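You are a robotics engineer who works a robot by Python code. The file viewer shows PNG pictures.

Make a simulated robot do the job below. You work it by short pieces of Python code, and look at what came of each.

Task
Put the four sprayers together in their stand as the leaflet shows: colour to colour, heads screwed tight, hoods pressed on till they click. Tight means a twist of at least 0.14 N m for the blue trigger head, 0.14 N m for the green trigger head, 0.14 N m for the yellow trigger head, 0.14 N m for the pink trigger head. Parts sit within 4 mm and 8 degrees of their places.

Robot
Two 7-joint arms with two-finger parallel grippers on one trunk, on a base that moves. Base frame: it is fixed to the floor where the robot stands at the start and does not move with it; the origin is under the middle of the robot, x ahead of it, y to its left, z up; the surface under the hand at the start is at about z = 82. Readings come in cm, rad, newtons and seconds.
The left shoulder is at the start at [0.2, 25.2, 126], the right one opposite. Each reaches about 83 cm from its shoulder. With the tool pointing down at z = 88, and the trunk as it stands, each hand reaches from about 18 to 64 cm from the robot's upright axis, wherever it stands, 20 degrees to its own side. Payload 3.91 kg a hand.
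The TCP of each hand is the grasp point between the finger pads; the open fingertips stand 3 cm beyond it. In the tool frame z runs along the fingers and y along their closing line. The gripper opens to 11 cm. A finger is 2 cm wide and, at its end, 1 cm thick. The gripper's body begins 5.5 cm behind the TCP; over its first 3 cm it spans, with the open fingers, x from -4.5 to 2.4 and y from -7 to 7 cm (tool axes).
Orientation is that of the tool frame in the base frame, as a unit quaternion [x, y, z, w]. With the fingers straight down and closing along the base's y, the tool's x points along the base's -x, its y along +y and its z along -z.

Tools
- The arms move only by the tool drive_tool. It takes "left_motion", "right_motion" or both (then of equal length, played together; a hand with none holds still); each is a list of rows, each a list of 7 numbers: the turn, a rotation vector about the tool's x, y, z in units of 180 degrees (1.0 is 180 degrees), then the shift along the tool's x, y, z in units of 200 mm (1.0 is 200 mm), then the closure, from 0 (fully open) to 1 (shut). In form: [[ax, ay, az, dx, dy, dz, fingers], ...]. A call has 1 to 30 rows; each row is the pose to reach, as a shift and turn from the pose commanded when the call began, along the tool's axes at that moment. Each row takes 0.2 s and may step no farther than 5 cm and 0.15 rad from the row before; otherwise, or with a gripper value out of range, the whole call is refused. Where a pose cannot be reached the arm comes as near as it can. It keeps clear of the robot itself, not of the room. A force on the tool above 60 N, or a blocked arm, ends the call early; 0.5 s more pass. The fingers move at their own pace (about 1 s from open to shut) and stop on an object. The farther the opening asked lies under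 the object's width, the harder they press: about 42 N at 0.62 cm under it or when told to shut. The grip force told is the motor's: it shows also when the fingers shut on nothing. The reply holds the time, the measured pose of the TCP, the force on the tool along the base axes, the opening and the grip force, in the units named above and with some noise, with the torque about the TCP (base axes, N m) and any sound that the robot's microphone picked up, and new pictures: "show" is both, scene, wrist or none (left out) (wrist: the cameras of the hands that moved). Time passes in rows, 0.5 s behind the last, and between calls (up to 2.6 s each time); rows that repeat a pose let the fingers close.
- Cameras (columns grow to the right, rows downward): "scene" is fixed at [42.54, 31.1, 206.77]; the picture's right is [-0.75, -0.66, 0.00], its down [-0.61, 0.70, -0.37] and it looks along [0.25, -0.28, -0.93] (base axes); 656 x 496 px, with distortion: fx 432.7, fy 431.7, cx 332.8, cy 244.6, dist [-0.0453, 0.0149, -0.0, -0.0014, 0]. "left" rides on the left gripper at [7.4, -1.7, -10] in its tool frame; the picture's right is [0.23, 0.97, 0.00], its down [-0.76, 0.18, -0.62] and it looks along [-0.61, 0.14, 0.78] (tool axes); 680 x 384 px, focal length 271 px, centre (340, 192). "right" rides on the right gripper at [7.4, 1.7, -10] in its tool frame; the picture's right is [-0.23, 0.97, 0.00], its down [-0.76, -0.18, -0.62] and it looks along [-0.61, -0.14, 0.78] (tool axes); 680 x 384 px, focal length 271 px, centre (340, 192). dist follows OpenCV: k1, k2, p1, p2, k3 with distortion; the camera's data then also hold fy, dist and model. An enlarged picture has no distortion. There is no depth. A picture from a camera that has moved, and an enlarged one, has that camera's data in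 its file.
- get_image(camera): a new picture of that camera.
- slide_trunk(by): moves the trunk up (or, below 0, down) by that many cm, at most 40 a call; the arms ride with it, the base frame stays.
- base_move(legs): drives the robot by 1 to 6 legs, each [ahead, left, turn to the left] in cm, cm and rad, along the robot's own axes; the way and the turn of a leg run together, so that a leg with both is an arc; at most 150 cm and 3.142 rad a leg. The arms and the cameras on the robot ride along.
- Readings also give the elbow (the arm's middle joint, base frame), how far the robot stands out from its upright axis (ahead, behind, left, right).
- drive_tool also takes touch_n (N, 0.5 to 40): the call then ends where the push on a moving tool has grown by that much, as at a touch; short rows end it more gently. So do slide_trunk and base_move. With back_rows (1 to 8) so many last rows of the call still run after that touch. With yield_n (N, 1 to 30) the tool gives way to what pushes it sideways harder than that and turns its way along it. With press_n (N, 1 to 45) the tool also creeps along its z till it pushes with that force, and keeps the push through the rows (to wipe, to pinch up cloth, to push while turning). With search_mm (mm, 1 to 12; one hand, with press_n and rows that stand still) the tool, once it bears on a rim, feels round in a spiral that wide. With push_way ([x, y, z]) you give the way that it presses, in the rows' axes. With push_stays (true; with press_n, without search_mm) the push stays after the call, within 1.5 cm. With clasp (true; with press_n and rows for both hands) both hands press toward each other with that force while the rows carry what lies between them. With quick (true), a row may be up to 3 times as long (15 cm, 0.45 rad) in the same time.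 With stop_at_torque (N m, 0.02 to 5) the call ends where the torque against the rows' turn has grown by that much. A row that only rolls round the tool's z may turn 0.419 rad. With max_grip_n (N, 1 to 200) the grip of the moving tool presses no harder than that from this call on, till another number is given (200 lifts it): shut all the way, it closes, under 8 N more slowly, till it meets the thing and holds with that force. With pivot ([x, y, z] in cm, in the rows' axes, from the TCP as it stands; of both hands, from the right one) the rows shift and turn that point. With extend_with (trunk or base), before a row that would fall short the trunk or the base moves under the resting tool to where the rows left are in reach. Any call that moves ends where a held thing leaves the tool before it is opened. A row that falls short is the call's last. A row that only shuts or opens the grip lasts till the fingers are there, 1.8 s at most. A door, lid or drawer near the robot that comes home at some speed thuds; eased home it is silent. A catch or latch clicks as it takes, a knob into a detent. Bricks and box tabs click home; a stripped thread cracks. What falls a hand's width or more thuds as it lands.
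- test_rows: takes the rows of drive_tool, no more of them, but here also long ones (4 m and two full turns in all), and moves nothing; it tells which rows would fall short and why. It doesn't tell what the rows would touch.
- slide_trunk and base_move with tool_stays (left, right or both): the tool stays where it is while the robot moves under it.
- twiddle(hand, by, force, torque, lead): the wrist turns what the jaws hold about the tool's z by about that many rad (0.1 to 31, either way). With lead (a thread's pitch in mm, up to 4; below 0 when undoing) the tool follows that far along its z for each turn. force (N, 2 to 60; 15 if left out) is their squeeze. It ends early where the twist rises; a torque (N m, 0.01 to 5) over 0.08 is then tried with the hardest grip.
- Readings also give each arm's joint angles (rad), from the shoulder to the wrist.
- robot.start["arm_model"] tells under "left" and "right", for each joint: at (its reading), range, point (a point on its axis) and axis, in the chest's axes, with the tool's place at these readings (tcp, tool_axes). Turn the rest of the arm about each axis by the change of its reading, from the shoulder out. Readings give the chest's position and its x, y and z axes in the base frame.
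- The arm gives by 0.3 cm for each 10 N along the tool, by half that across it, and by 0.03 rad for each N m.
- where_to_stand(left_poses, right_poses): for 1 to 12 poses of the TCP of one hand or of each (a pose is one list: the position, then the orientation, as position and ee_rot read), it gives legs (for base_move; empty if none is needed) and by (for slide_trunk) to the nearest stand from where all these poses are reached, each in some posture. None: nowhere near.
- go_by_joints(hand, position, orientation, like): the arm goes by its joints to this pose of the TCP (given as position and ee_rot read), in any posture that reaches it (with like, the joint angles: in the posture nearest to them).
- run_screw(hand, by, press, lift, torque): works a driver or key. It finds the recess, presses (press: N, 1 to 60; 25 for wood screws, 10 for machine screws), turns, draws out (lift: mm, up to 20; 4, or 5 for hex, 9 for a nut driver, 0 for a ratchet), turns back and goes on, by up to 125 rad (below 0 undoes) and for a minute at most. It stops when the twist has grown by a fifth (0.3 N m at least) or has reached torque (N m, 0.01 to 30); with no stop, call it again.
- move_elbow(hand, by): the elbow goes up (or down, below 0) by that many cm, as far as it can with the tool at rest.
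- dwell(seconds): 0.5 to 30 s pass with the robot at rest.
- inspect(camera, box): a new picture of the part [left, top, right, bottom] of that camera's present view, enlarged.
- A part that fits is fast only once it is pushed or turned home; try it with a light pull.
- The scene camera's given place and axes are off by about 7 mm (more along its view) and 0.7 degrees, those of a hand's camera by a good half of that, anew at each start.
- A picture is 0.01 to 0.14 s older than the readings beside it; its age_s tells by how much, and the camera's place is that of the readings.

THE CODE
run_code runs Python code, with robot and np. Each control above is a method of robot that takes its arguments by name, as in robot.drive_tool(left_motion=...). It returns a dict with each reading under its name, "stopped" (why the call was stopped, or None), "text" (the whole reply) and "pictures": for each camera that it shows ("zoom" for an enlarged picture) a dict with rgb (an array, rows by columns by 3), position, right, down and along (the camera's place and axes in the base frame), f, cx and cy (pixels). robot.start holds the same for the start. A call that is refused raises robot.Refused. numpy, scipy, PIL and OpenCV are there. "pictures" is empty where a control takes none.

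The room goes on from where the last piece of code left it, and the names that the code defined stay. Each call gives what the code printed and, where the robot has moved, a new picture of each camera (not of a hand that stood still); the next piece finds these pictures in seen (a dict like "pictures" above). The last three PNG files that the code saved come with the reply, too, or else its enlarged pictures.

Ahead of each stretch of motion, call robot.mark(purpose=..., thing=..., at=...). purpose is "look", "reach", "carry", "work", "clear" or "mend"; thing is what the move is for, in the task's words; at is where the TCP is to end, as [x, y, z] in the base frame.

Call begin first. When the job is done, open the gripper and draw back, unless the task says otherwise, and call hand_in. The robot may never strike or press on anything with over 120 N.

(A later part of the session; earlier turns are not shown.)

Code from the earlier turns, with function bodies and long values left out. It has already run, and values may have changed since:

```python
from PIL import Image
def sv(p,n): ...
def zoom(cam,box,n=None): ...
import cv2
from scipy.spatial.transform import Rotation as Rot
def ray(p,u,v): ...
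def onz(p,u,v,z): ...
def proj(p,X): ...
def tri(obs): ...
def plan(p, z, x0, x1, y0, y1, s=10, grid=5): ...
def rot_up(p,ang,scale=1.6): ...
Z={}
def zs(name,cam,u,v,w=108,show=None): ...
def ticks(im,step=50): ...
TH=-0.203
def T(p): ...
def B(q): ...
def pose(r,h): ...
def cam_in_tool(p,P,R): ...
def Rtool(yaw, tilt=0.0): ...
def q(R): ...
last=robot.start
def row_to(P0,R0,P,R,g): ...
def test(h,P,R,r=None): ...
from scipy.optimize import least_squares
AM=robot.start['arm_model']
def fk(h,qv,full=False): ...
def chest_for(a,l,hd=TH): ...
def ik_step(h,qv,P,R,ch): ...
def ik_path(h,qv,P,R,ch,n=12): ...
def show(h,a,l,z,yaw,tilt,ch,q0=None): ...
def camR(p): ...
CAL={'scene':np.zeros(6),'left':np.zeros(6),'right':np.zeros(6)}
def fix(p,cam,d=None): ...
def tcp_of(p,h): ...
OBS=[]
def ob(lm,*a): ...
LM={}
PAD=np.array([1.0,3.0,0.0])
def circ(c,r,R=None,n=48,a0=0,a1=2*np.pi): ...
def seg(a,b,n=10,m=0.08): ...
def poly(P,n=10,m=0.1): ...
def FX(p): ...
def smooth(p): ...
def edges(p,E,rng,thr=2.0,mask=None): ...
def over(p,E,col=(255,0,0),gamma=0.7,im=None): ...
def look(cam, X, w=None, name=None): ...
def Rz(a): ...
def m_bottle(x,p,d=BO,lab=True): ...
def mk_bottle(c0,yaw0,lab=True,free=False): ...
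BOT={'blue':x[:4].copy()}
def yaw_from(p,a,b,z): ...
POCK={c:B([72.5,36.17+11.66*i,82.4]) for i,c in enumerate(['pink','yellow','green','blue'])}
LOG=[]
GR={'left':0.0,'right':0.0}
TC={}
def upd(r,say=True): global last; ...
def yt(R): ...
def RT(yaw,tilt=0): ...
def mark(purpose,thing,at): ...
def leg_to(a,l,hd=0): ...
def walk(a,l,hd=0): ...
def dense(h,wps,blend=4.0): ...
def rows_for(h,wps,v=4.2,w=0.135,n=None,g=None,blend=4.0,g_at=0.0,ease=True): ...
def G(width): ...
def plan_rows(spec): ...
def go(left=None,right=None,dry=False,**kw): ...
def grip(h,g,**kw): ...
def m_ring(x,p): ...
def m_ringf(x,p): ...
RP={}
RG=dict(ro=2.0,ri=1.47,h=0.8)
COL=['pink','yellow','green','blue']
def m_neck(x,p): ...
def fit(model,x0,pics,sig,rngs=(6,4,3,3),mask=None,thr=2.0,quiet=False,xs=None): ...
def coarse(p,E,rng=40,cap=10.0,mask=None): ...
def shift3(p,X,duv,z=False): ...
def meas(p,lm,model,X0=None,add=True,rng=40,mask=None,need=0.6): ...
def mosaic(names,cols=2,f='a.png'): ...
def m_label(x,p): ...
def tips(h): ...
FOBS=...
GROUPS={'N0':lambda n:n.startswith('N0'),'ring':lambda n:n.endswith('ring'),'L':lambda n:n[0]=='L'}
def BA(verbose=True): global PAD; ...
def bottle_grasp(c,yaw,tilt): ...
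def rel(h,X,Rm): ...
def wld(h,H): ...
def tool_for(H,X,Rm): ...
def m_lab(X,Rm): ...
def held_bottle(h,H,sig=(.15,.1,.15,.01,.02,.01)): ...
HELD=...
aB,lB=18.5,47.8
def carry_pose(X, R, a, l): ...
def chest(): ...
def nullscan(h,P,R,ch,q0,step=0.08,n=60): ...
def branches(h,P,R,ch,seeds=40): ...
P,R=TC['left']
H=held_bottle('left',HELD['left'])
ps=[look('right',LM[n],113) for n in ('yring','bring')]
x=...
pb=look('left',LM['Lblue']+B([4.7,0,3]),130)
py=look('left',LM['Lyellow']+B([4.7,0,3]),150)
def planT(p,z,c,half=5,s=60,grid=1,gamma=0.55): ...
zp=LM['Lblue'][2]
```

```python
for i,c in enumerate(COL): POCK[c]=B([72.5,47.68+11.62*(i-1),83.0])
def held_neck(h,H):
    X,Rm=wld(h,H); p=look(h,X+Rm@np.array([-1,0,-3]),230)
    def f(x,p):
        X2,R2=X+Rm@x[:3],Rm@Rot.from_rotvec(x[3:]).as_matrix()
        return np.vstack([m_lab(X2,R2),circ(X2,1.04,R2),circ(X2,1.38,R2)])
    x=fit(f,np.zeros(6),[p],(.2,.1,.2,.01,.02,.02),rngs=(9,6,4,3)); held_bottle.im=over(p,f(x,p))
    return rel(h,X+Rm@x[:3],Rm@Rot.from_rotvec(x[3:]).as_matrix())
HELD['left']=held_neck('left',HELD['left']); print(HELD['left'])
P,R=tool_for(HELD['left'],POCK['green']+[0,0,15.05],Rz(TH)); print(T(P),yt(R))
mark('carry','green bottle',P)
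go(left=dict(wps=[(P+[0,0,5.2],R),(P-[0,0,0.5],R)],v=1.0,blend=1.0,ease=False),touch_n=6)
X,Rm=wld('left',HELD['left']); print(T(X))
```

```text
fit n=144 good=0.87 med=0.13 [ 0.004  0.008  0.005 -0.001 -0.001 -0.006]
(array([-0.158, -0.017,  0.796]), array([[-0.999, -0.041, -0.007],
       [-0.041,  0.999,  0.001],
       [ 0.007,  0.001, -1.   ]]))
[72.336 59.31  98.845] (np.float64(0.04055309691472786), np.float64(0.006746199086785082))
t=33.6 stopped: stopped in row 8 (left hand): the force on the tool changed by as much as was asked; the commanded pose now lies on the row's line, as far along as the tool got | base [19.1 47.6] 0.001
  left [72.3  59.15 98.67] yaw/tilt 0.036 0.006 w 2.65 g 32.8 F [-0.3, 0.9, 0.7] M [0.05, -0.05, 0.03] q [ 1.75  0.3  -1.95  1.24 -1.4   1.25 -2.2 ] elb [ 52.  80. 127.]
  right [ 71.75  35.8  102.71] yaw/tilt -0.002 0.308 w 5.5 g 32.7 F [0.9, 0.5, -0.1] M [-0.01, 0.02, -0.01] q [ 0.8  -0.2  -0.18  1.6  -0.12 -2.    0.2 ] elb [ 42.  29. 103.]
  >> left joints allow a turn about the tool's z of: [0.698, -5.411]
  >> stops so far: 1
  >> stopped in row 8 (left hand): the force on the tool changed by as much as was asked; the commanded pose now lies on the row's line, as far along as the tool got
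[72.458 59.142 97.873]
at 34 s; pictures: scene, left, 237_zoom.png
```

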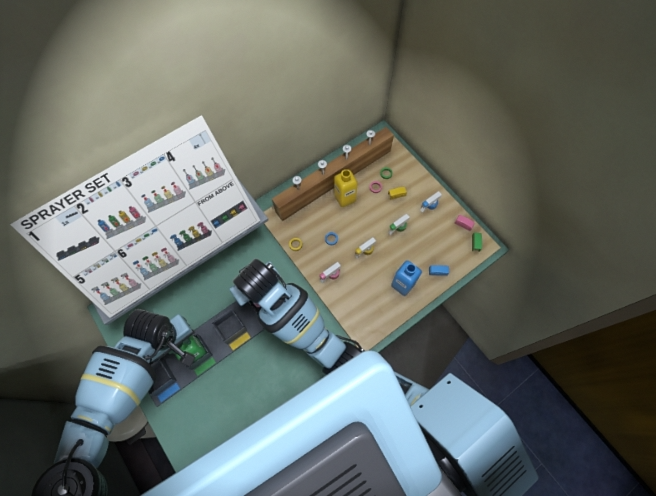

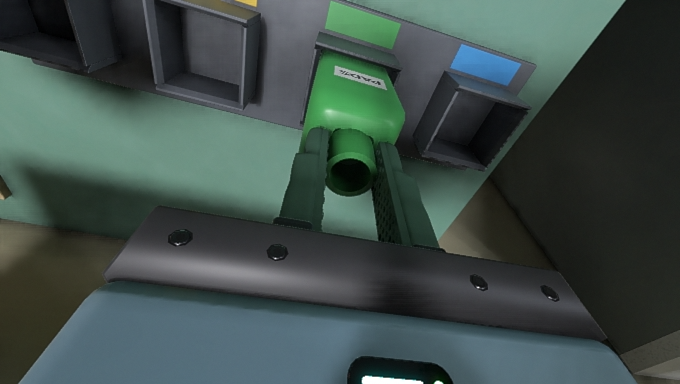

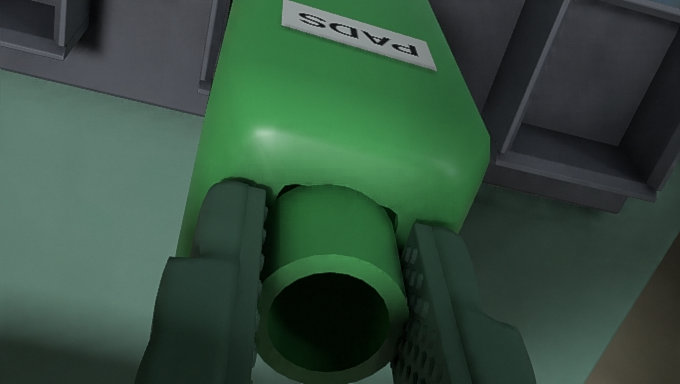

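```python
NECK={'green':X.copy()}
HELD['right']=held_bottle('right',HELD['right'],sig=(.15,.1,.15,.005,.01,.005)); print(HELD['right'])
Pl,Rl=TC['left']
mark('clear','green bottle',Pl+[0,0,7])
grip('left',G(5.5))
P,R=tool_for(HELD['right'],POCK['pink']+[0,0,14.9],Rz(TH)); print(T(P),yt(R))
mark('carry','pink bottle',P)
go(left=dict(wps=[(Pl+[0,0,7],Rl)],v=2.5,g=G(8)),right=dict(wps=[(P+[0,0,5.3],R)],v=2.0))
```

```text
fit n=64 good=1.00 med=0.15 [-0.03  -0.087 -0.139 -0.002 -0.006  0.001]
(array([-1.905, -0.014, -4.089]), array([[-0.956, -0.001, -0.295],
       [-0.001,  1.   ,  0.   ],
       [ 0.295,  0.   , -0.956]]))
t=34.4 stopped: None | base [19.1 47.6] 0.001
  left [72.38 59.21 98.62] yaw/tilt 0.046 0.008 w 5.55 g 0.1 F [0.4, -0.1, -0.5] M [0.0, -0.01, 0.01] q [ 1.75  0.3  -1.95  1.24 -1.4   1.25 -2.2 ] elb [ 52.  80. 127.]
  right [ 71.77  35.81 102.74] yaw/tilt -0.002 0.309 w 5.5 g 32.9 F [0.3, -0.2, -0.1] M [0.01, 0.01, -0.03] q [ 0.8  -0.2  -0.18  1.6  -0.12 -2.    0.2 ] elb [ 42.  30. 103.]
  >> left joints allow a turn about the tool's z of: [0.698, -5.411]
  >> stops so far: 1
[71.886 36.073 93.431] (np.float64(0.0014046942236660698), np.float64(0.299330272131587))
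t=36.4 stopped: None | base [19.1 47.6] 0.001
  left [ 72.3   59.06 105.77] yaw/tilt 0.037 0.008 w 8.01 g 0.1 F [-0.1, 0.4, -0.2] M [-0.01, 0.03, 0.02] q [ 1.85  0.33 -1.89  1.28 -1.35  1.36 -2.2 ] elb [ 51.  81. 130.]
  right [71.96 36.1  98.87] yaw/tilt -0.002 0.304 w 5.5 g 33.0 F [-0.4, 0.0, 0.2] M [0.01, 0.03, 0.01] q [ 0.75 -0.19 -0.2   1.55 -0.13 -1.91  0.21] elb [ 40.  30. 101.]
  >> left joints allow a turn about the tool's z of: [0.698, -5.411]
  >> right joints allow a turn about the tool's z of: [0.175, -4.014]
  >> stops so far: 1
at 36 s; pictures: scene, right, left, 244_zoom.png
```

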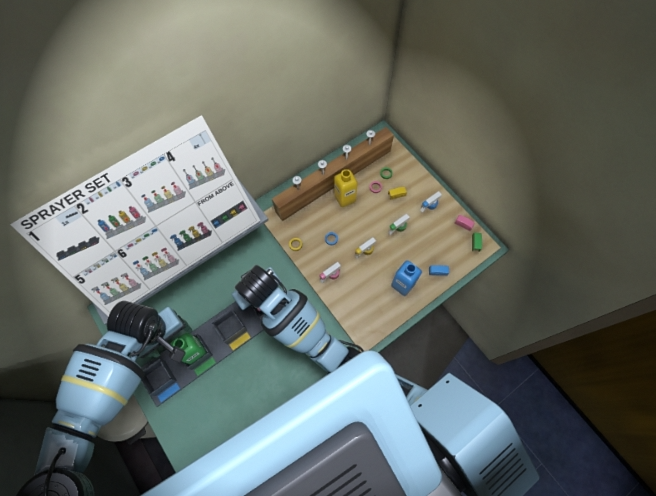

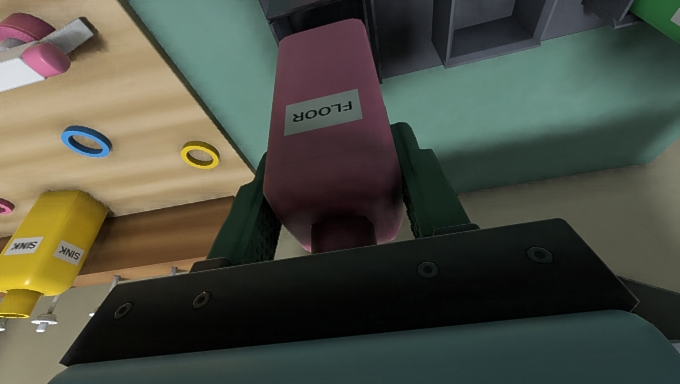

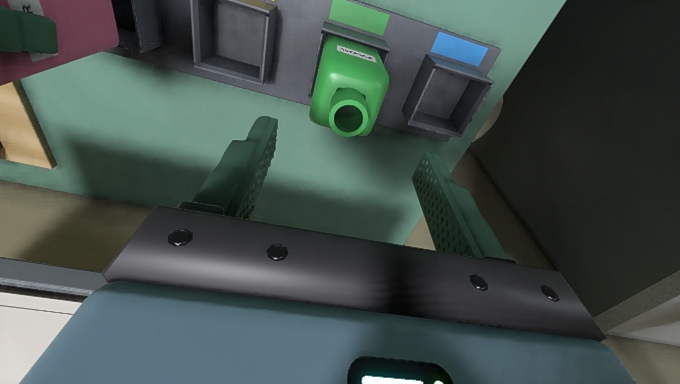

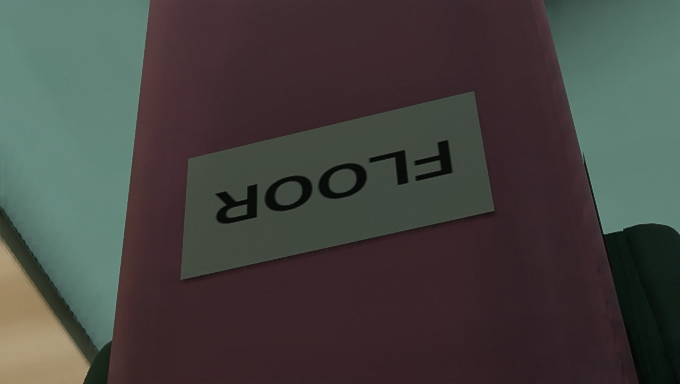

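```python
p=look('right',POCK['pink']+[0,0,4],200); p2=look('right',POCK['yellow']+[0,0,4],200)
mosaic([planT(p,86.95,POCK['pink']),planT(p2,86.95,POCK['yellow'])])
print(T(wld('right',HELD['right'])[0]))
for h in ('left','right'):
    d=np.array([L[1][1].T@(L[2]-L[1][0]) for L in LOG if L[0]==h]); print(h,d.mean(0),d.std(0),len(d))
```

```text
[ 72.556  36.093 103.343]
left [  7.348  -1.73  -10.075] [0.065 0.121 0.087] 14
right [ 7.388  1.727 -9.947] [0.091 0.098 0.118] 14
at 36 s; pictures: a.png
```

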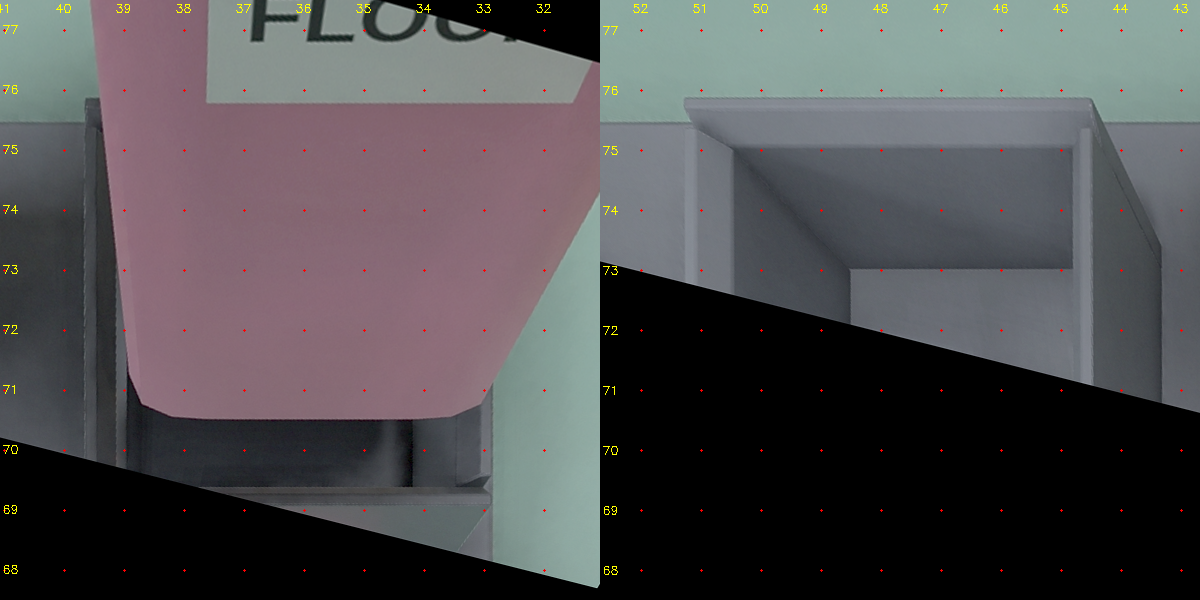

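```python
P,R=tool_for(HELD['right'],B([72.49,36.25,97.85]),Rz(TH))
mark('carry','pink bottle',P)
go(right=dict(wps=[(P+[0,0,4.5],R),(P-[0,0,0.5],R)],v=1.0,blend=0.5,ease=False),touch_n=6)
X,Rm=wld('right',HELD['right']); print(T(X)); NECK['pink']=X.copy()
```

```text
t=39.5 stopped: stopped in row 7 (right hand): the force on the tool changed by as much as was asked; the commanded pose now lies on the row's line, as far along as the tool got | base [19.1 47.6] 0.001
  left [ 72.29  59.05 105.75] yaw/tilt 0.037 0.007 w 8.01 g 0.1 F [-0.8, 0.7, 0.9] M [0.01, 0.01, 0.01] q [ 1.85  0.33 -1.89  1.28 -1.35  1.36 -2.2 ] elb [ 51.  81. 130.]
  right [71.65 36.28 93.42] yaw/tilt 0.006 0.299 w 5.5 g 32.8 F [0.5, -1.3, 0.5] M [-0.08, -0.11, -0.03] q [ 0.67 -0.18 -0.2   1.49 -0.12 -1.77  0.22] elb [ 38.  29. 100.]
  >> right joints allow a turn about the tool's z of: [0.175, -4.014]
  >> stops so far: 1
  >> stopped in row 7 (right hand): the force on the tool changed by as much as was asked; the commanded pose now lies on the row's line, as far along as the tool got
[72.265 36.264 97.884]
at 40 s; pictures: scene, right
```

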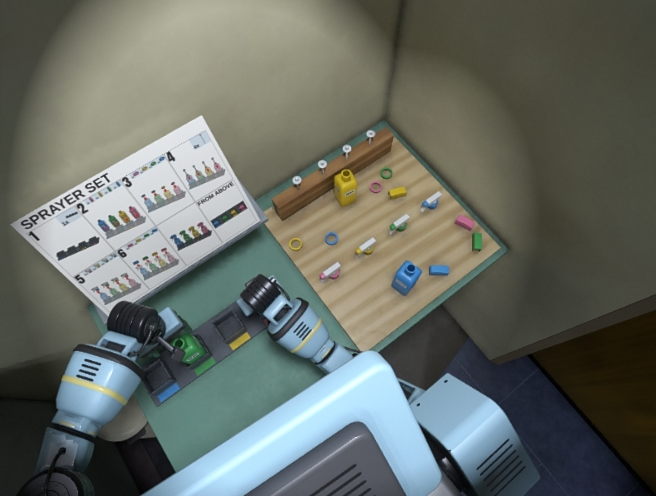

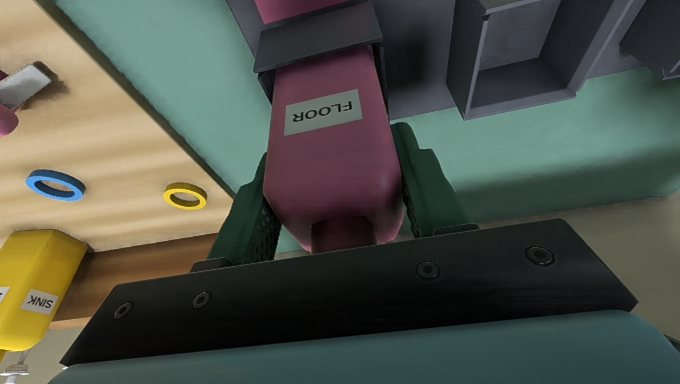

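```python
Pr,Rr=TC['right']
mark('clear','pink bottle',Pr-12*Rr[:,2])
grip('right',G(8))
upd(robot.move_elbow(hand='right',by=30))
```

```text
t=40.2 stopped: None | base [19.1 47.6] 0.001
  left [ 72.29  59.06 105.78] yaw/tilt 0.037 0.008 w 8.01 g 0.0 F [-0.6, -0.6, -0.2] M [0.0, -0.01, -0.03] q [ 1.85  0.33 -1.89  1.29 -1.35  1.36 -2.2 ] elb [ 51.  81. 130.]
  right [71.64 36.28 93.41] yaw/tilt 0.006 0.300 w 8.01 g 0.0 F [0.2, 0.8, 0.2] M [0.0, -0.02, -0.02] q [ 0.67 -0.18 -0.2   1.49 -0.12 -1.77  0.22] elb [ 39.  29. 100.]
  >> right joints allow a turn about the tool's z of: [0.175, -4.014]
  >> stops so far: 1
t=43.5 stopped: None | base [19.1 47.6] 0.001
  left [ 72.29  59.06 105.74] yaw/tilt 0.037 0.007 w 8.01 g 0.1 F [1.3, 0.1, -0.4] M [-0.02, 0.04, -0.01] q [ 1.85  0.33 -1.89  1.28 -1.35  1.36 -2.2 ] elb [ 51.  81. 130.]
  right [71.8  36.28 93.24] yaw/tilt 0.005 0.300 w 8.01 g 0.1 F [0.2, 0.4, 0.1] M [-0.01, 0.0, -0.01] q [ 1.7   0.37 -2.04  1.49  1.31 -0.99  1.26] elb [ 51.  13. 125.]
  >> right hand out of reach, approached as far as the arm can: row 1
  >> stops so far: 1
at 43 s; pictures: scene, right
```

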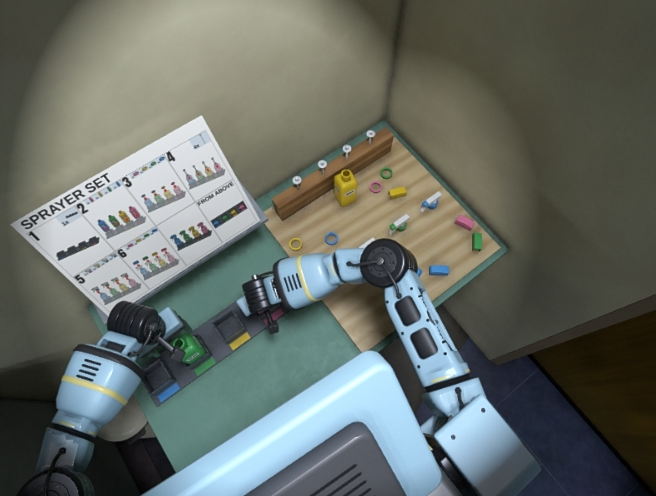

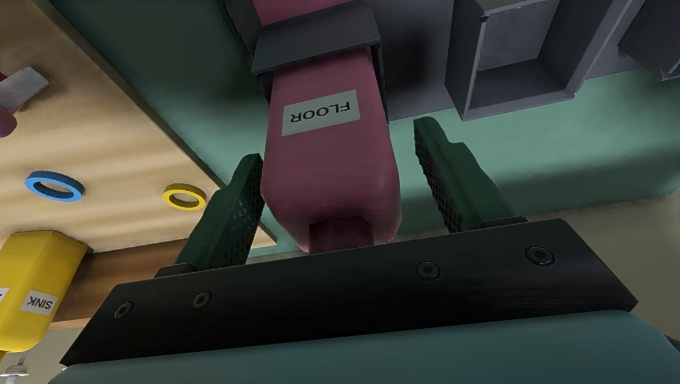

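```python
ch=chest_for(19,20)
q1=show('left',52.4,0.2,103,0.226,0,ch); show('left',52.4,0.2,93.7,0.226,0,ch,q1); show('left',72.5,31.6,111,0,0,ch,q1)
q2=show('right',72,-12,106,-0.18,0.35,ch); q3=show('right',82.3,-3.4,102.5,-0.18,0.35,ch,q2); show('right',85.3,-3.8,93.7,-0.18,0.35,ch,q3); show('right',72,8.4,111,0,0.35,ch,q3)
```

```text
left (52.4, 0.2, 103, 0.226, 0) [ 1.82 -0.39 -1.85  1.21 -1.33  1.31 -1.37] err 0.0 elbow [ 49.  30. 129.] wrist [ 52.   0. 122.]
left (52.4, 0.2, 93.7, 0.226, 0) [ 1.56 -0.4  -1.88  1.12 -1.57  1.29 -1.38] err 0.0 elbow [ 48.  30. 121.] wrist [ 52.   0. 113.]
left (72.5, 31.6, 111, 0, 0) [ 1.92  0.34 -1.83  1.27 -1.31  1.46 -2.25] err 0.0 elbow [ 51.  54. 133.] wrist [ 72.  32. 130.]
right (72, -12, 106, -0.18, 0.35) [ 1.99  0.88 -2.05  1.7   1.42 -1.11  1.05] err 0.0 elbow [ 42. -29. 131.] wrist [ 66. -11. 124.]
right (82.3, -3.4, 102.5, -0.18, 0.35) [ 1.8   0.46 -1.98  1.15  1.53 -1.06  0.93] err 0.0 elbow [ 50. -17. 128.] wrist [ 76.  -2. 120.]
right (85.3, -3.8, 93.7, -0.18, 0.35) [ 1.59  0.31 -1.97  0.79  1.56 -0.94  0.75] err 0.0 elbow [ 52. -13. 122.] wrist [ 79.  -3. 112.]
right (72, 8.4, 111, 0, 0.35) [ 2.02  0.45 -1.93  1.63  1.52 -1.2   1.2 ] err 0.0 elbow [ 49. -17. 135.] wrist [ 65.   8. 129.]
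at 43 s; pictures: none, as the robot has not moved
```

```python
def spheres(h,qv,ch,width=8):
    C,A=ch; p,r,pts,axs=fk(h,qv,True); p=C+A@p; r=A@r; pts=C+pts@A.T; axs=axs@A.T; S=[]
    for t in np.linspace(0.2,1,6): S.append([*(pts[1]+(pts[3]-pts[1])*t),6.3])
    for t in np.linspace(0.15,0.85,5): S.append([*(pts[3]+(pts[5]-pts[3])*t),5.5])
    for t in (-2.5,2.5): S.append([*(pts[5]+axs[5]*t),5.2])
    for v,rad in [([0,0,-12],4.8),([-1,-4.5,-8.5],3.8),([-1,4.5,-8.5],3.8),([-1,0,-8.5],3.5),([8,-1.7 if h=='left' else 1.7,-11],2.6)]: S.append([*(p+r@np.array(v)),rad])
    for sy in (-1,1):
        for z in (-3,0,2): S.append([*(p+r@np.array([0,sy*(width/2+0.7),z])),1.2])
    return np.array(S)
def simulate(spec,ch=None,q0=None,tc=None):
    ch=ch or chest(); keep=dict(TC)
    if tc: TC.update(tc)
    m=plan_rows(spec); N=len(next(iter(m.values()))); qs={h:np.array((q0 or {}).get(h,last[h+'_joint angles'])) for h in ('left','right')}
    worst=(99,); wall=(99,); err=0; lim=9
    for i in range(N):
        S={}
        for h in qs:
            if h+'_motion' in m:
                rw=np.array(m[h+'_motion'][i]); P0,R0=TC[h]
                qs[h],e,_=ik_step(h,qs[h],P0+R0@rw[3:6]*20,R0@Rot.from_rotvec(rw[:3]*np.pi).as_matrix(),ch); err=max(err,e)
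                rg=np.array(AM[h]['range']); lim=min(lim,(qs[h]-rg[:,0]).min(),(rg[:,1]-qs[h]).min())
            S[h]=spheres(h,qs[h],ch)
        D=np.linalg.norm(S['left'][:,None,:3]-S['right'][None,:,:3],axis=-1)-S['left'][:,None,3]-S['right'][None,:,3]
        worst=min(worst,(round(float(D.min()),1),i)); 
        wall=min(wall,(round(float(min(T(s[:3])[1]-s[3]+34.8 for h in S for s in S[h])),1),i))
    TC.update(keep)
    print('rows',N,'arm-arm',worst,'wall',wall,'ik err %.1f'%err,'joint margin %.2f'%lim,{h:qs[h].round(2).tolist() for h in qs})
    return qs
BOT['blue'][:3]=LM['N0blue']; BOT['yellow'][:3]=LM['N0yellow']
Pb,Rb=bottle_grasp('blue',BOT['blue'][3]+np.pi/2,-0.35); Py,Ry=bottle_grasp('yellow',BOT['yellow'][3],0.35)
Hb=(Pb-10*Rb[:,2],Rb); Hy=(Py-10.5*Ry[:,2],Ry); print(T(Hb[0]),T(Hy[0]))
aA,lA=19,20
cb=carry_pose(*Hb,aA,lA); cy=carry_pose(*Hy,aA,lA); Pr,Rr=TC['right']
spec=dict(left=dict(wps=[(B([56,52,105]),RT(0.9,-0.15)),cb]),right=dict(wps=[(Pr-11.5*Rr[:,2],Rr),cy]))
qs=simulate(spec)
chA=chest_for(aA,lA)
qs2=simulate(dict(left=dict(wps=[(Pb,Rb)]),right=dict(wps=[(Py,Ry)])),chA,qs,dict(left=Hb,right=Hy))
go(**spec,dry=True)
```

```text
[ 51.564   3.954 103.023] [ 81.75   -3.202 103.478]
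rows 16 arm-arm (4.3, 5) wall (37.3, 9) ik err 0.0 joint margin 0.29 {'left': [1.93, -0.11, -1.94, 1.69, -1.53, 0.84, 0.46], 'right': [1.81, 0.47, -1.96, 1.18, 1.52, -1.08, 0.94]}
rows 5 arm-arm (6.4, 4) wall (10.9, 0) ik err 0.0 joint margin 0.15 {'left': [1.73, -0.26, -2.07, 1.46, -1.63, 0.75, 0.44], 'right': [1.59, 0.31, -1.95, 0.78, 1.55, -0.94, 0.75]}
rows 16 every row is in reach
at 43 s; pictures: scene
```

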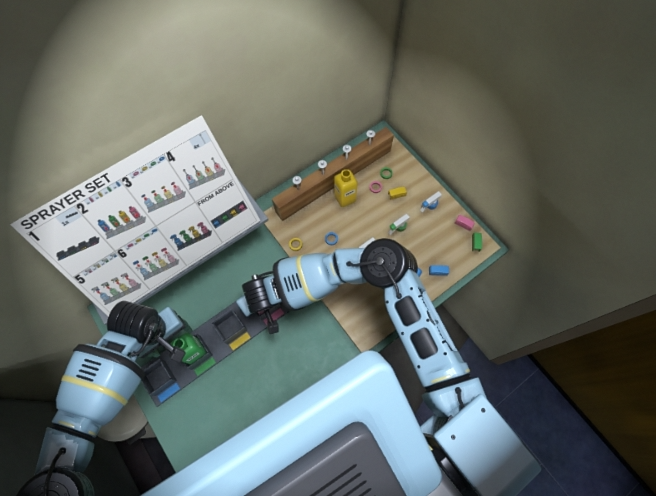

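```python
mark('reach','blue bottle and yellow bottle',Pb)
go(**spec)
walk(aA,lA)
```

```text
t=47.1 stopped: None | base [19.1 47.6] 0.001
  left [ 51.34  31.61 102.84] yaw/tilt 1.797 -0.349 w 8.01 g 0.1 F [0.0, 0.0, 0.1] M [0.0, -0.01, -0.01] q [ 1.91 -0.11 -1.93  1.69 -1.55  0.85  0.46] elb [ 51.  66. 132.]
  right [ 81.79  24.37 103.65] yaw/tilt -0.180 0.346 w 8.0 g 0.0 F [-1.2, 0.1, 0.2] M [-0.02, 0.0, 0.02] q [ 1.8   0.47 -1.94  1.16  1.51 -1.1   0.93] elb [ 50.  10. 128.]
  >> left joints allow a turn about the tool's z of: [3.316, -2.618]
  >> right joints allow a turn about the tool's z of: [2.094, -3.84]
  >> stops so far: 1
t=50.2 stopped: None | base [18.5 20.2] 0.004
  left [ 51.3    3.99 102.88] yaw/tilt 1.794 -0.349 w 8.01 g 0.0 F [0.6, -0.1, 0.0] M [0.0, 0.0, -0.05] q [ 1.91 -0.11 -1.93  1.69 -1.55  0.85  0.46] elb [ 51.  39. 132.]
  right [ 81.72  -3.33 103.5 ] yaw/tilt -0.184 0.346 w 8.03 g 0.1 F [0.3, 0.3, -0.5] M [0.01, -0.01, 0.02] q [ 1.8   0.47 -1.94  1.16  1.51 -1.1   0.93] elb [ 50. -18. 129.]
  >> stops so far: 1
at 50 s; pictures: scene, right, left
```

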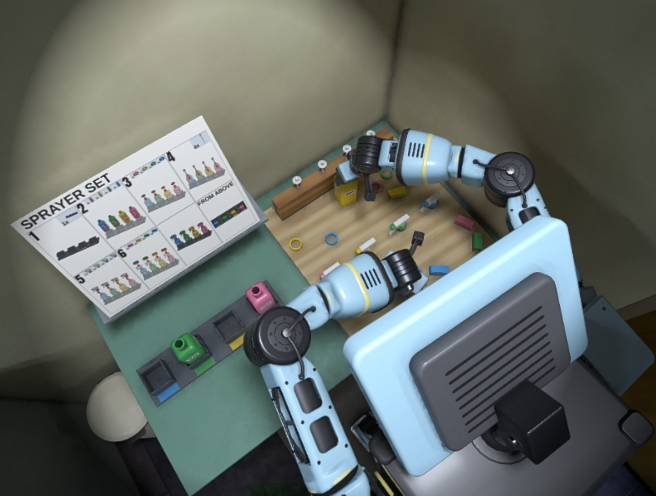

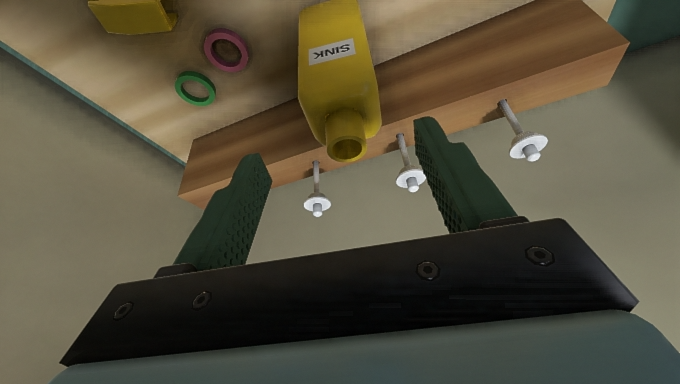

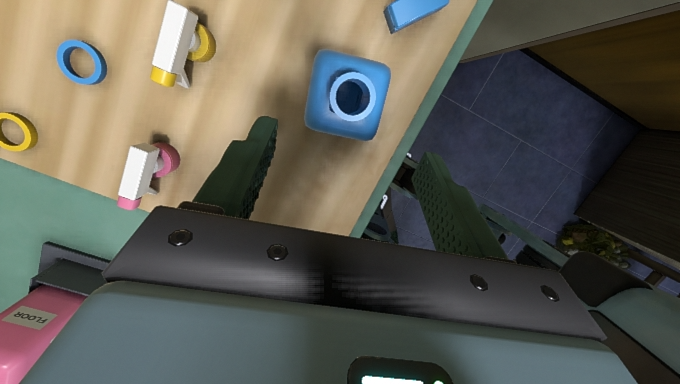

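```python
def BA(verbose=True,sp=0.07,sr=0.002):
    global PAD
    cnt={}
    for o in OBS: cnt[o[0]]=cnt.get(o[0],0)+1
    O=[o for o in OBS if cnt[o[0]]>1]; names=sorted(set(o[0] for o in O)); idx={n:i for i,n in enumerate(names)}
    X0=[LM[n] if n in LM else tri([(FX(p),u,v) for m,p,u,v in O if m==n])[0] for n in names]
    key=lambda p:(p['cam'],)+tuple(np.round(p['position'],2))
    views=sorted(set(key(o[1]) for o in O)); vi=np.array([views.index(key(o[1])) for o in O]); nv=len(views); nl=len(names)
    vs=np.array([[1e-4]*6 if v[0]=='scene' else [sp]*3+[sr]*3 for v in views])
    x0=np.r_[CAL['scene'],CAL['left'],CAL['right'],PAD,np.ravel(X0),np.zeros(6*nv)]
    ci=np.array([('scene','left','right').index(o[1]['cam']) for o in O]); li=np.array([idx[o[0]] for o in O])
    def pack(ps): return (np.array([p['position'] for p in ps],float),np.array([camR(p) for p in ps]),np.array([[p['f'],p['cx'],p['cy']] for p in ps],float))
    A=pack([o[1] for o in O]); UV=np.array([o[2:4] for o in O],float)
    F=pack([o[0] for o in FOBS]); fi=np.array([('scene','left','right').index(o[0]['cam']) for o in FOBS]); FUV=np.array([o[4:6] for o in FOBS],float)
    FT=[tcp_of(o[0],o[0]['cam']) for o in FOBS]; FP=np.array([t[0] for t in FT]); FR=np.array([t[1] for t in FT]); FS=np.array([o[1:4] for o in FOBS],float)
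    sg=np.array([o[1].get('sig',1.5) for o in O])
    def pj(A,c,X):
        dR=Rot.from_rotvec(c[:,3:]).as_matrix()
        Y=np.einsum('nij,ni->nj',A[1],X-A[0])-c[:,:3]; Y=np.einsum('nij,ni->nj',dR,Y)
        return Y[:,:2]/Y[:,2:]*A[2][:,:1]+A[2][:,1:]
    gs=[[idx[n] for n in names if g(n)] for g in GROUPS.values()]
    def res(x,parts=False):
        pad=x[18:21]; X=x[21:21+3*nl].reshape(-1,3); V=x[21+3*nl:].reshape(-1,6); c=x[:18].reshape(3,6)
        r=[x[:3]/0.6,x[3:6]/0.009,x[6:9]/0.35,x[9:12]/0.005,x[12:15]/0.35,x[15:18]/0.005,(pad-[1,3,0.1])/[0.05,0.05,0.06],V.ravel()]
        r+=[(X[g,2]-X[g,2].mean())/0.02 for g in gs if len(g)>1]
        e=(pj(A,c[ci]+(V*vs)[vi],X[li])-UV)/sg[:,None]
        f=(pj(F,c[fi],FP+np.einsum('nij,nj->ni',FR,np.c_[FS[:,0]*pad[0],FS[:,1]*(FS[:,2]+pad[2]),np.full(len(FS),pad[1])]))-FUV)/2.0
        if parts: return e,f,X,V
        return np.concatenate(r+[e.ravel(),f.ravel()])
    s=least_squares(res,x0,loss='soft_l1',f_scale=2,x_scale='jac',max_nfev=40)
    x=s.x; CAL.update(scene=x[:6],left=x[6:12],right=x[12:18]); PAD=x[18:21]
    e,f,X,V=res(x,True); LM.update(dict(zip(names,X)))
    sd=np.sqrt(np.abs(np.diag(np.linalg.pinv(s.jac.T@s.jac))))
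    if verbose:
        for i,k in enumerate(('scene','left','right')): print(k,CAL[k][:3],np.degrees(CAL[k][3:]),'sd',sd[6*i:6*i+3],np.degrees(sd[6*i+3:6*i+6]))
        print('pad',PAD,'rms',e.std().round(2),f.std().round(2),'views',V.std(0))
        for (m,p,u,v),ee in zip(O,e):
            if np.abs(ee).max()>2.5: print('  big',m,p['cam'],ee)
    return e,f
pl=look('left',LM['N0blue'],113); Xb=meas(pl,'N0blue',m_neck,rng=60)
pr=look('right',LM['N0yellow'],113); Xy=meas(pr,'N0yellow',m_neck,rng=60)
for n in ('bring','yring'): meas(look('left',LM[n],113),n,m_ring)
for n in ('gring','pring'): meas(look('right',LM[n],113),n,m_ring)
BA()
for k in sorted(set(o[0] for o in OBS)): print(k,T(LM[k]))
TP=[look('right',B([92.75,l,96.3]),113) for l in (6.3,-1.7,-9.76)]
mosaic([over(p,np.zeros((0,6))) for p in TP]+[over(pl,m_neck(Xb,pl))])
```

```text
N0blue left moved [ 0.01  0.07 -0.05] good 0.99
    N0yellow right moved [-0.08  0.05 -0.11] good 1.00
    bring left moved [-0.14 -0.03 -0.08] good 0.99
    yring left moved [-0.14  0.01 -0.12] good 0.65
    gring right moved [-0.1   0.08 -0.06] good 1.00
    pring right moved [-0.1   0.08 -0.03] good 0.94
scene [0.421 0.316 0.524] [ 0.112 -0.155  0.348] sd [0.273 0.245 0.137] [0.112 0.125 0.062]
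left [-0.54   0.14  -0.329] [-0.073 -0.027 -0.249] sd [0.024 0.041 0.07 ] [0.097 0.076 0.061]
right [ 0.186 -0.068  0.321] [-0.176 -0.151  0.043] sd [0.028 0.042 0.068] [0.116 0.096 0.065]
pad [0.971 2.995 0.085] rms 0.17 0.48 views [0.262 0.617 0.252 0.468 0.356 0.302]
Lblue [67.735 70.929 82.861]
Lgreen [67.729 59.298 82.866]
Lpink [67.742 36.102 82.859]
Lyellow [67.741 47.698 82.859]
N0blue [52.443  0.244 98.156]
N0green [59.254 14.859 98.157]
N0pink [ 76.978 -27.645  98.158]
N0yellow [85.698 -3.92  98.152]
bbl0 [53.406  3.448 92.27 ]
bbl1 [50.16   2.6   92.038]
bbl2 [50.176  2.614 90.094]
bbl3 [53.392  3.482 90.365]
bring [76.936  8.2   83.91 ]
gring [ 84.655 -20.262  83.906]
pring [ 82.732 -14.164  83.906]
t3f [92.741 -9.759 97.282]
yring [82.093 18.049 83.902]
at 50 s; pictures: a.png
```

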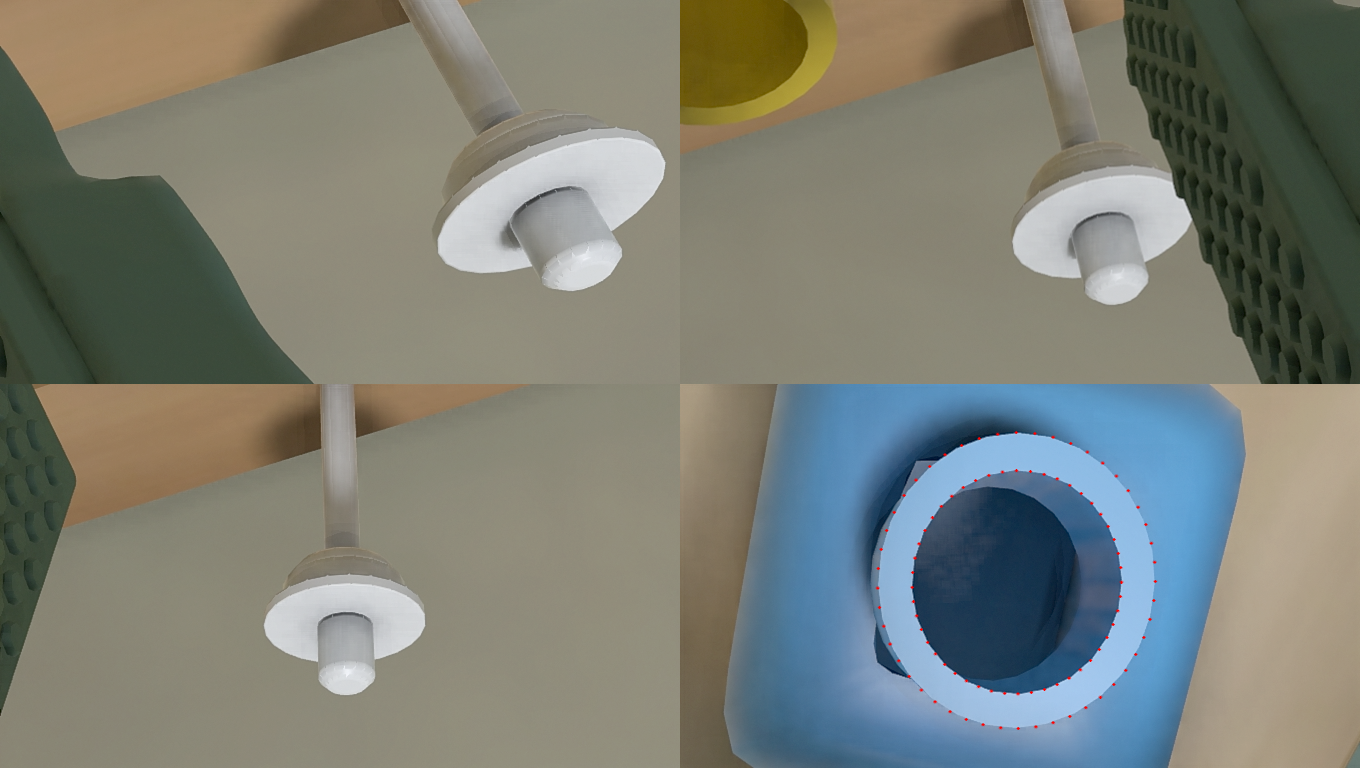

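```python
p=TP[2]; X=shift3(p,LM['t3f'],coarse(p,circ(LM['t3f'],1.25)))
x=fit(lambda x,p:circ(x[:3],x[3]),list(X)+[1.25],[p,Z['s_t'],Z['l_t']],[.2,.2,.2,.2]); FR_=x[3]
def m_fl(x,p): return circ(x[:3],FR_)
for i,(l,uv) in enumerate([(6.3,(97,343)),(-1.7,(251,246)),(-9.76,(400,152)),(-17.8,(545,61))]):
    n='t%df'%(i+1)
    if i!=2: LM[n]=onz(FX(Z['s_t']),*uv,97.28); meas(Z['s_t'],n,m_fl,rng=10)
    if i<3: meas(TP[i],n,m_fl,rng=50)
    print(n,T(LM[n]))
BOT['blue'][:3]=LM['N0blue']; BOT['yellow'][:3]=LM['N0yellow']
Pb,Rb=bottle_grasp('blue',BOT['blue'][3]+np.pi/2,-0.35); Py,Ry=bottle_grasp('yellow',BOT['yellow'][3],0.35)
mark('reach','blue bottle and yellow bottle',Pb)
go(left=dict(wps=[(Pb,Rb)],v=2.5),right=dict(wps=[(Py,Ry)],v=2.5))
GR.update(left=1.0,right=1.0)
upd(robot.drive_tool(left_motion=[[0,0,0,0,0,0,1.0]],right_motion=[[0,0,0,0,0,0,1.0]],max_grip_n=35))
HELD={'left':rel('left',BOT['blue'][:3],Rz(BOT['blue'][3]+np.pi/2)),'right':rel('right',BOT['yellow'][:3],Rz(BOT['yellow'][3]))}
ims=[]
for h in HELD:
    H=held_bottle(h,HELD[h],sig=(.15,.1,.15,.005,.01,.005)); print(HELD[h][0],H[0]); ims.append(held_bottle.im)
mosaic(ims)
```

```text
fit n=119 good=0.66 med=0.31 [ 88.935 -28.295  97.195   1.303]
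    t1f scene moved [0.03 0.   0.02] good 0.94
    t1f right moved [ 0.    0.03 -0.03] good 0.79
t1f [93.002  8.415 97.28 ]
    t2f scene moved [ 0.03 -0.02  0.02] good 0.92
    t2f right moved [ 0.01  0.02 -0.03] good 0.85
t2f [92.869 -0.675 97.28 ]
    t3f right moved [ 0.    0.01 -0.04] good 0.94
t3f [92.741 -9.759 97.282]
    t4f scene moved [ 0.05 -0.03  0.04] good 0.85
t4f [ 92.595 -18.851  97.28 ]
t=52.5 stopped: None | base [18.5 20.2] 0.004
  left [52.44  0.6  93.63] yaw/tilt 1.794 -0.350 w 8.01 g 0.0 F [-0.4, 0.2, -0.7] M [0.0, 0.0, 0.03] q [ 1.71 -0.25 -2.05  1.44 -1.65  0.77  0.42] elb [ 50.  34. 126.]
  right [85.39 -3.77 93.5 ] yaw/tilt -0.183 0.346 w 8.03 g 0.1 F [0.3, 0.8, 0.6] M [-0.02, 0.01, 0.0] q [ 1.56  0.3  -1.88  0.74  1.51 -0.97  0.72] elb [ 51. -12. 121.]
  >> left joints allow a turn about the tool's z of: [3.316, -2.618]
  >> right joints allow a turn about the tool's z of: [2.269, -3.665]
  >> stops so far: 1
t=53.7 stopped: None | base [18.5 20.2] 0.004
  left [52.45  0.61 93.64] yaw/tilt 1.794 -0.350 w 5.55 g 33.0 F [-0.3, -0.2, 0.5] M [0.03, -0.02, -0.02] q [ 1.71 -0.25 -2.05  1.44 -1.65  0.77  0.42] elb [ 50.  34. 126.]
  right [85.39 -3.86 93.61] yaw/tilt -0.176 0.347 w 5.52 g 32.8 F [-0.3, -0.2, 0.6] M [0.0, 0.03, 0.02] q [ 1.56  0.3  -1.88  0.74  1.51 -0.97  0.71] elb [ 51. -12. 121.]
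  >> left joints allow a turn about the tool's z of: [3.316, -2.618]
  >> right joints allow a turn about the tool's z of: [2.269, -3.665]
  >> stops so far: 1
  fit n=57 good=0.56 med=0.63 [ 0.014 -0.021  0.003 -0.001 -0.003  0.002]
[ 1.884  0.072 -4.124] [ 1.871  0.052 -4.131]
  fit n=64 good=0.97 med=0.13 [ 0.085  0.008  0.038  0.001 -0.004 -0.001]
[-1.838 -0.01  -4.162] [-1.932 -0.002 -4.169]
at 54 s; pictures: scene, right, left, a.png
```

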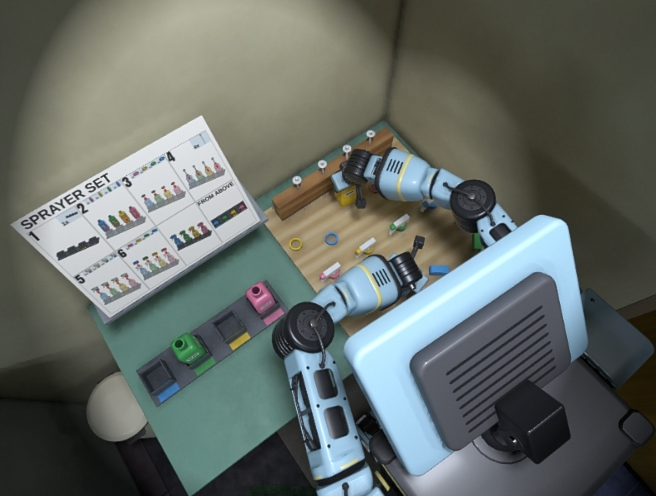

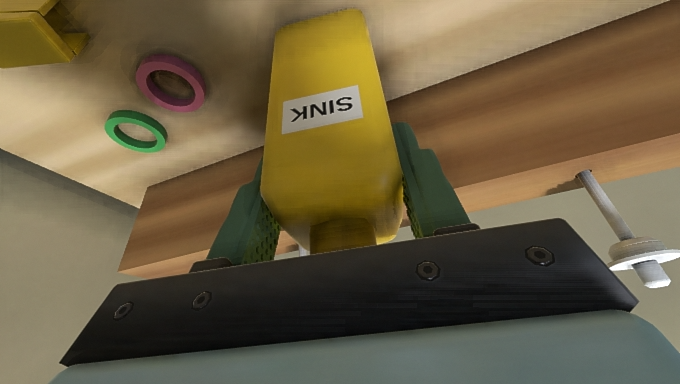

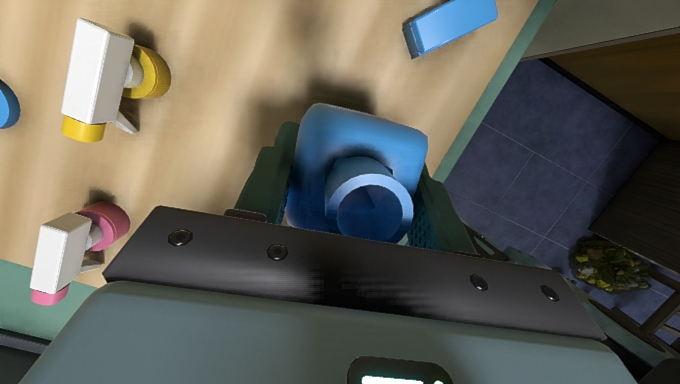

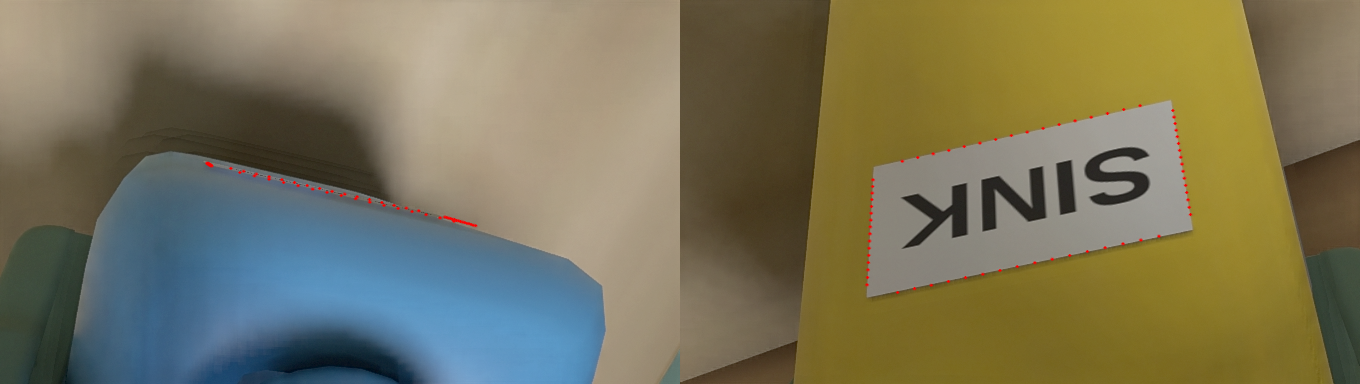

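```python
HELD['right']=H; HELD['left'][0][1]=0.0
for c in COL: POCK[c]=LM['L'+c]+B([4.74,0,0])
aB,lB=18.8,59.3
spec={}; YW={'left':np.pi/2,'right':0}
for h,c in (('left','blue'),('right','yellow')):
    P,R=carry_pose(*tool_for(HELD[h],POCK[c]+[0,0,15.0+17.5],Rz(TH+YW[h])),aB,lB); print(T(P))
    P0,R0=TC[h]
    spec[h]=dict(wps=[(P0+[0,0,14 if h=='left' else 12],R0),(P,R)],blend=6)
simulate(spec); go(**spec,dry=True)
```

```text
[ 72.152  32.364 110.841]
[ 71.815   8.763 110.783]
rows 14 arm-arm (2.6, 3) wall (10.9, 9) ik err 0.0 joint margin 0.16 {'left': [1.85, 0.52, -1.76, 1.36, -1.16, 1.25, -0.8], 'right': [1.95, 0.45, -1.85, 1.61, 1.48, -1.26, 1.18]}
rows 14 every row is in reach
at 54 s; pictures: scene
```

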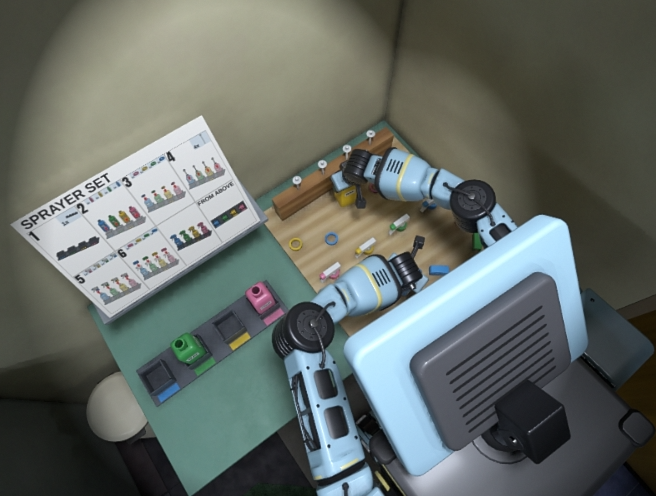

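```python
P0,R0=TC['left']; Pe,Re=spec['left']['wps'][-1]
spec['left']=dict(wps=[(P0+B([0,0.5,4]),R0),(B([60,18,110.8]),Re),(Pe,Re)],blend=5)
simulate(spec)
mark('carry','blue bottle and yellow bottle',POCK['blue']+[0,0,10.5])
go(**spec)
walk(aB,lB)
```

```text
rows 13 arm-arm (5.1, 1) wall (10.9, 8) ik err 0.0 joint margin 0.17 {'left': [1.87, 0.52, -1.79, 1.36, -1.14, 1.23, -0.81], 'right': [1.95, 0.45, -1.85, 1.61, 1.48, -1.26, 1.18]}
t=56.8 stopped: None | base [18.5 20.2] 0.004
  left [ 72.16  32.42 110.84] yaw/tilt 1.575 -0.352 w 5.54 g 32.5 F [-0.6, 0.5, -0.8] M [-0.01, 0.03, 0.01] q [ 1.86  0.52 -1.77  1.36 -1.15  1.24 -0.8 ] elb [ 49.  59. 131.]
  right [ 71.64   8.72 110.73] yaw/tilt 0.001 0.348 w 5.52 g 32.9 F [0.3, 0.9, -0.4] M [0.01, 0.0, 0.0] q [ 1.97  0.45 -1.88  1.63  1.49 -1.23  1.2 ] elb [ 49. -17. 134.]
  >> left joints allow a turn about the tool's z of: [2.269, -4.189]
  >> right joints allow a turn about the tool's z of: [1.745, -4.189]
  >> stops so far: 1
t=60.9 stopped: None | base [19.  59.6] -0.006
  left [ 72.62  71.56 110.76] yaw/tilt 1.572 -0.351 w 5.54 g 32.7 F [0.3, -0.5, 0.2] M [0.01, -0.02, -0.01] q [ 1.86  0.52 -1.77  1.36 -1.16  1.24 -0.8 ] elb [ 49.  99. 131.]
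  right [ 72.15  47.74 110.75] yaw/tilt 0.007 0.350 w 5.52 g 33.0 F [-0.3, 0.1, -0.7] M [0.01, 0.04, 0.01] q [ 1.97  0.45 -1.88  1.62  1.49 -1.23  1.19] elb [ 50.  22. 134.]
  >> stops so far: 1
at 61 s; pictures: scene, right, left
```

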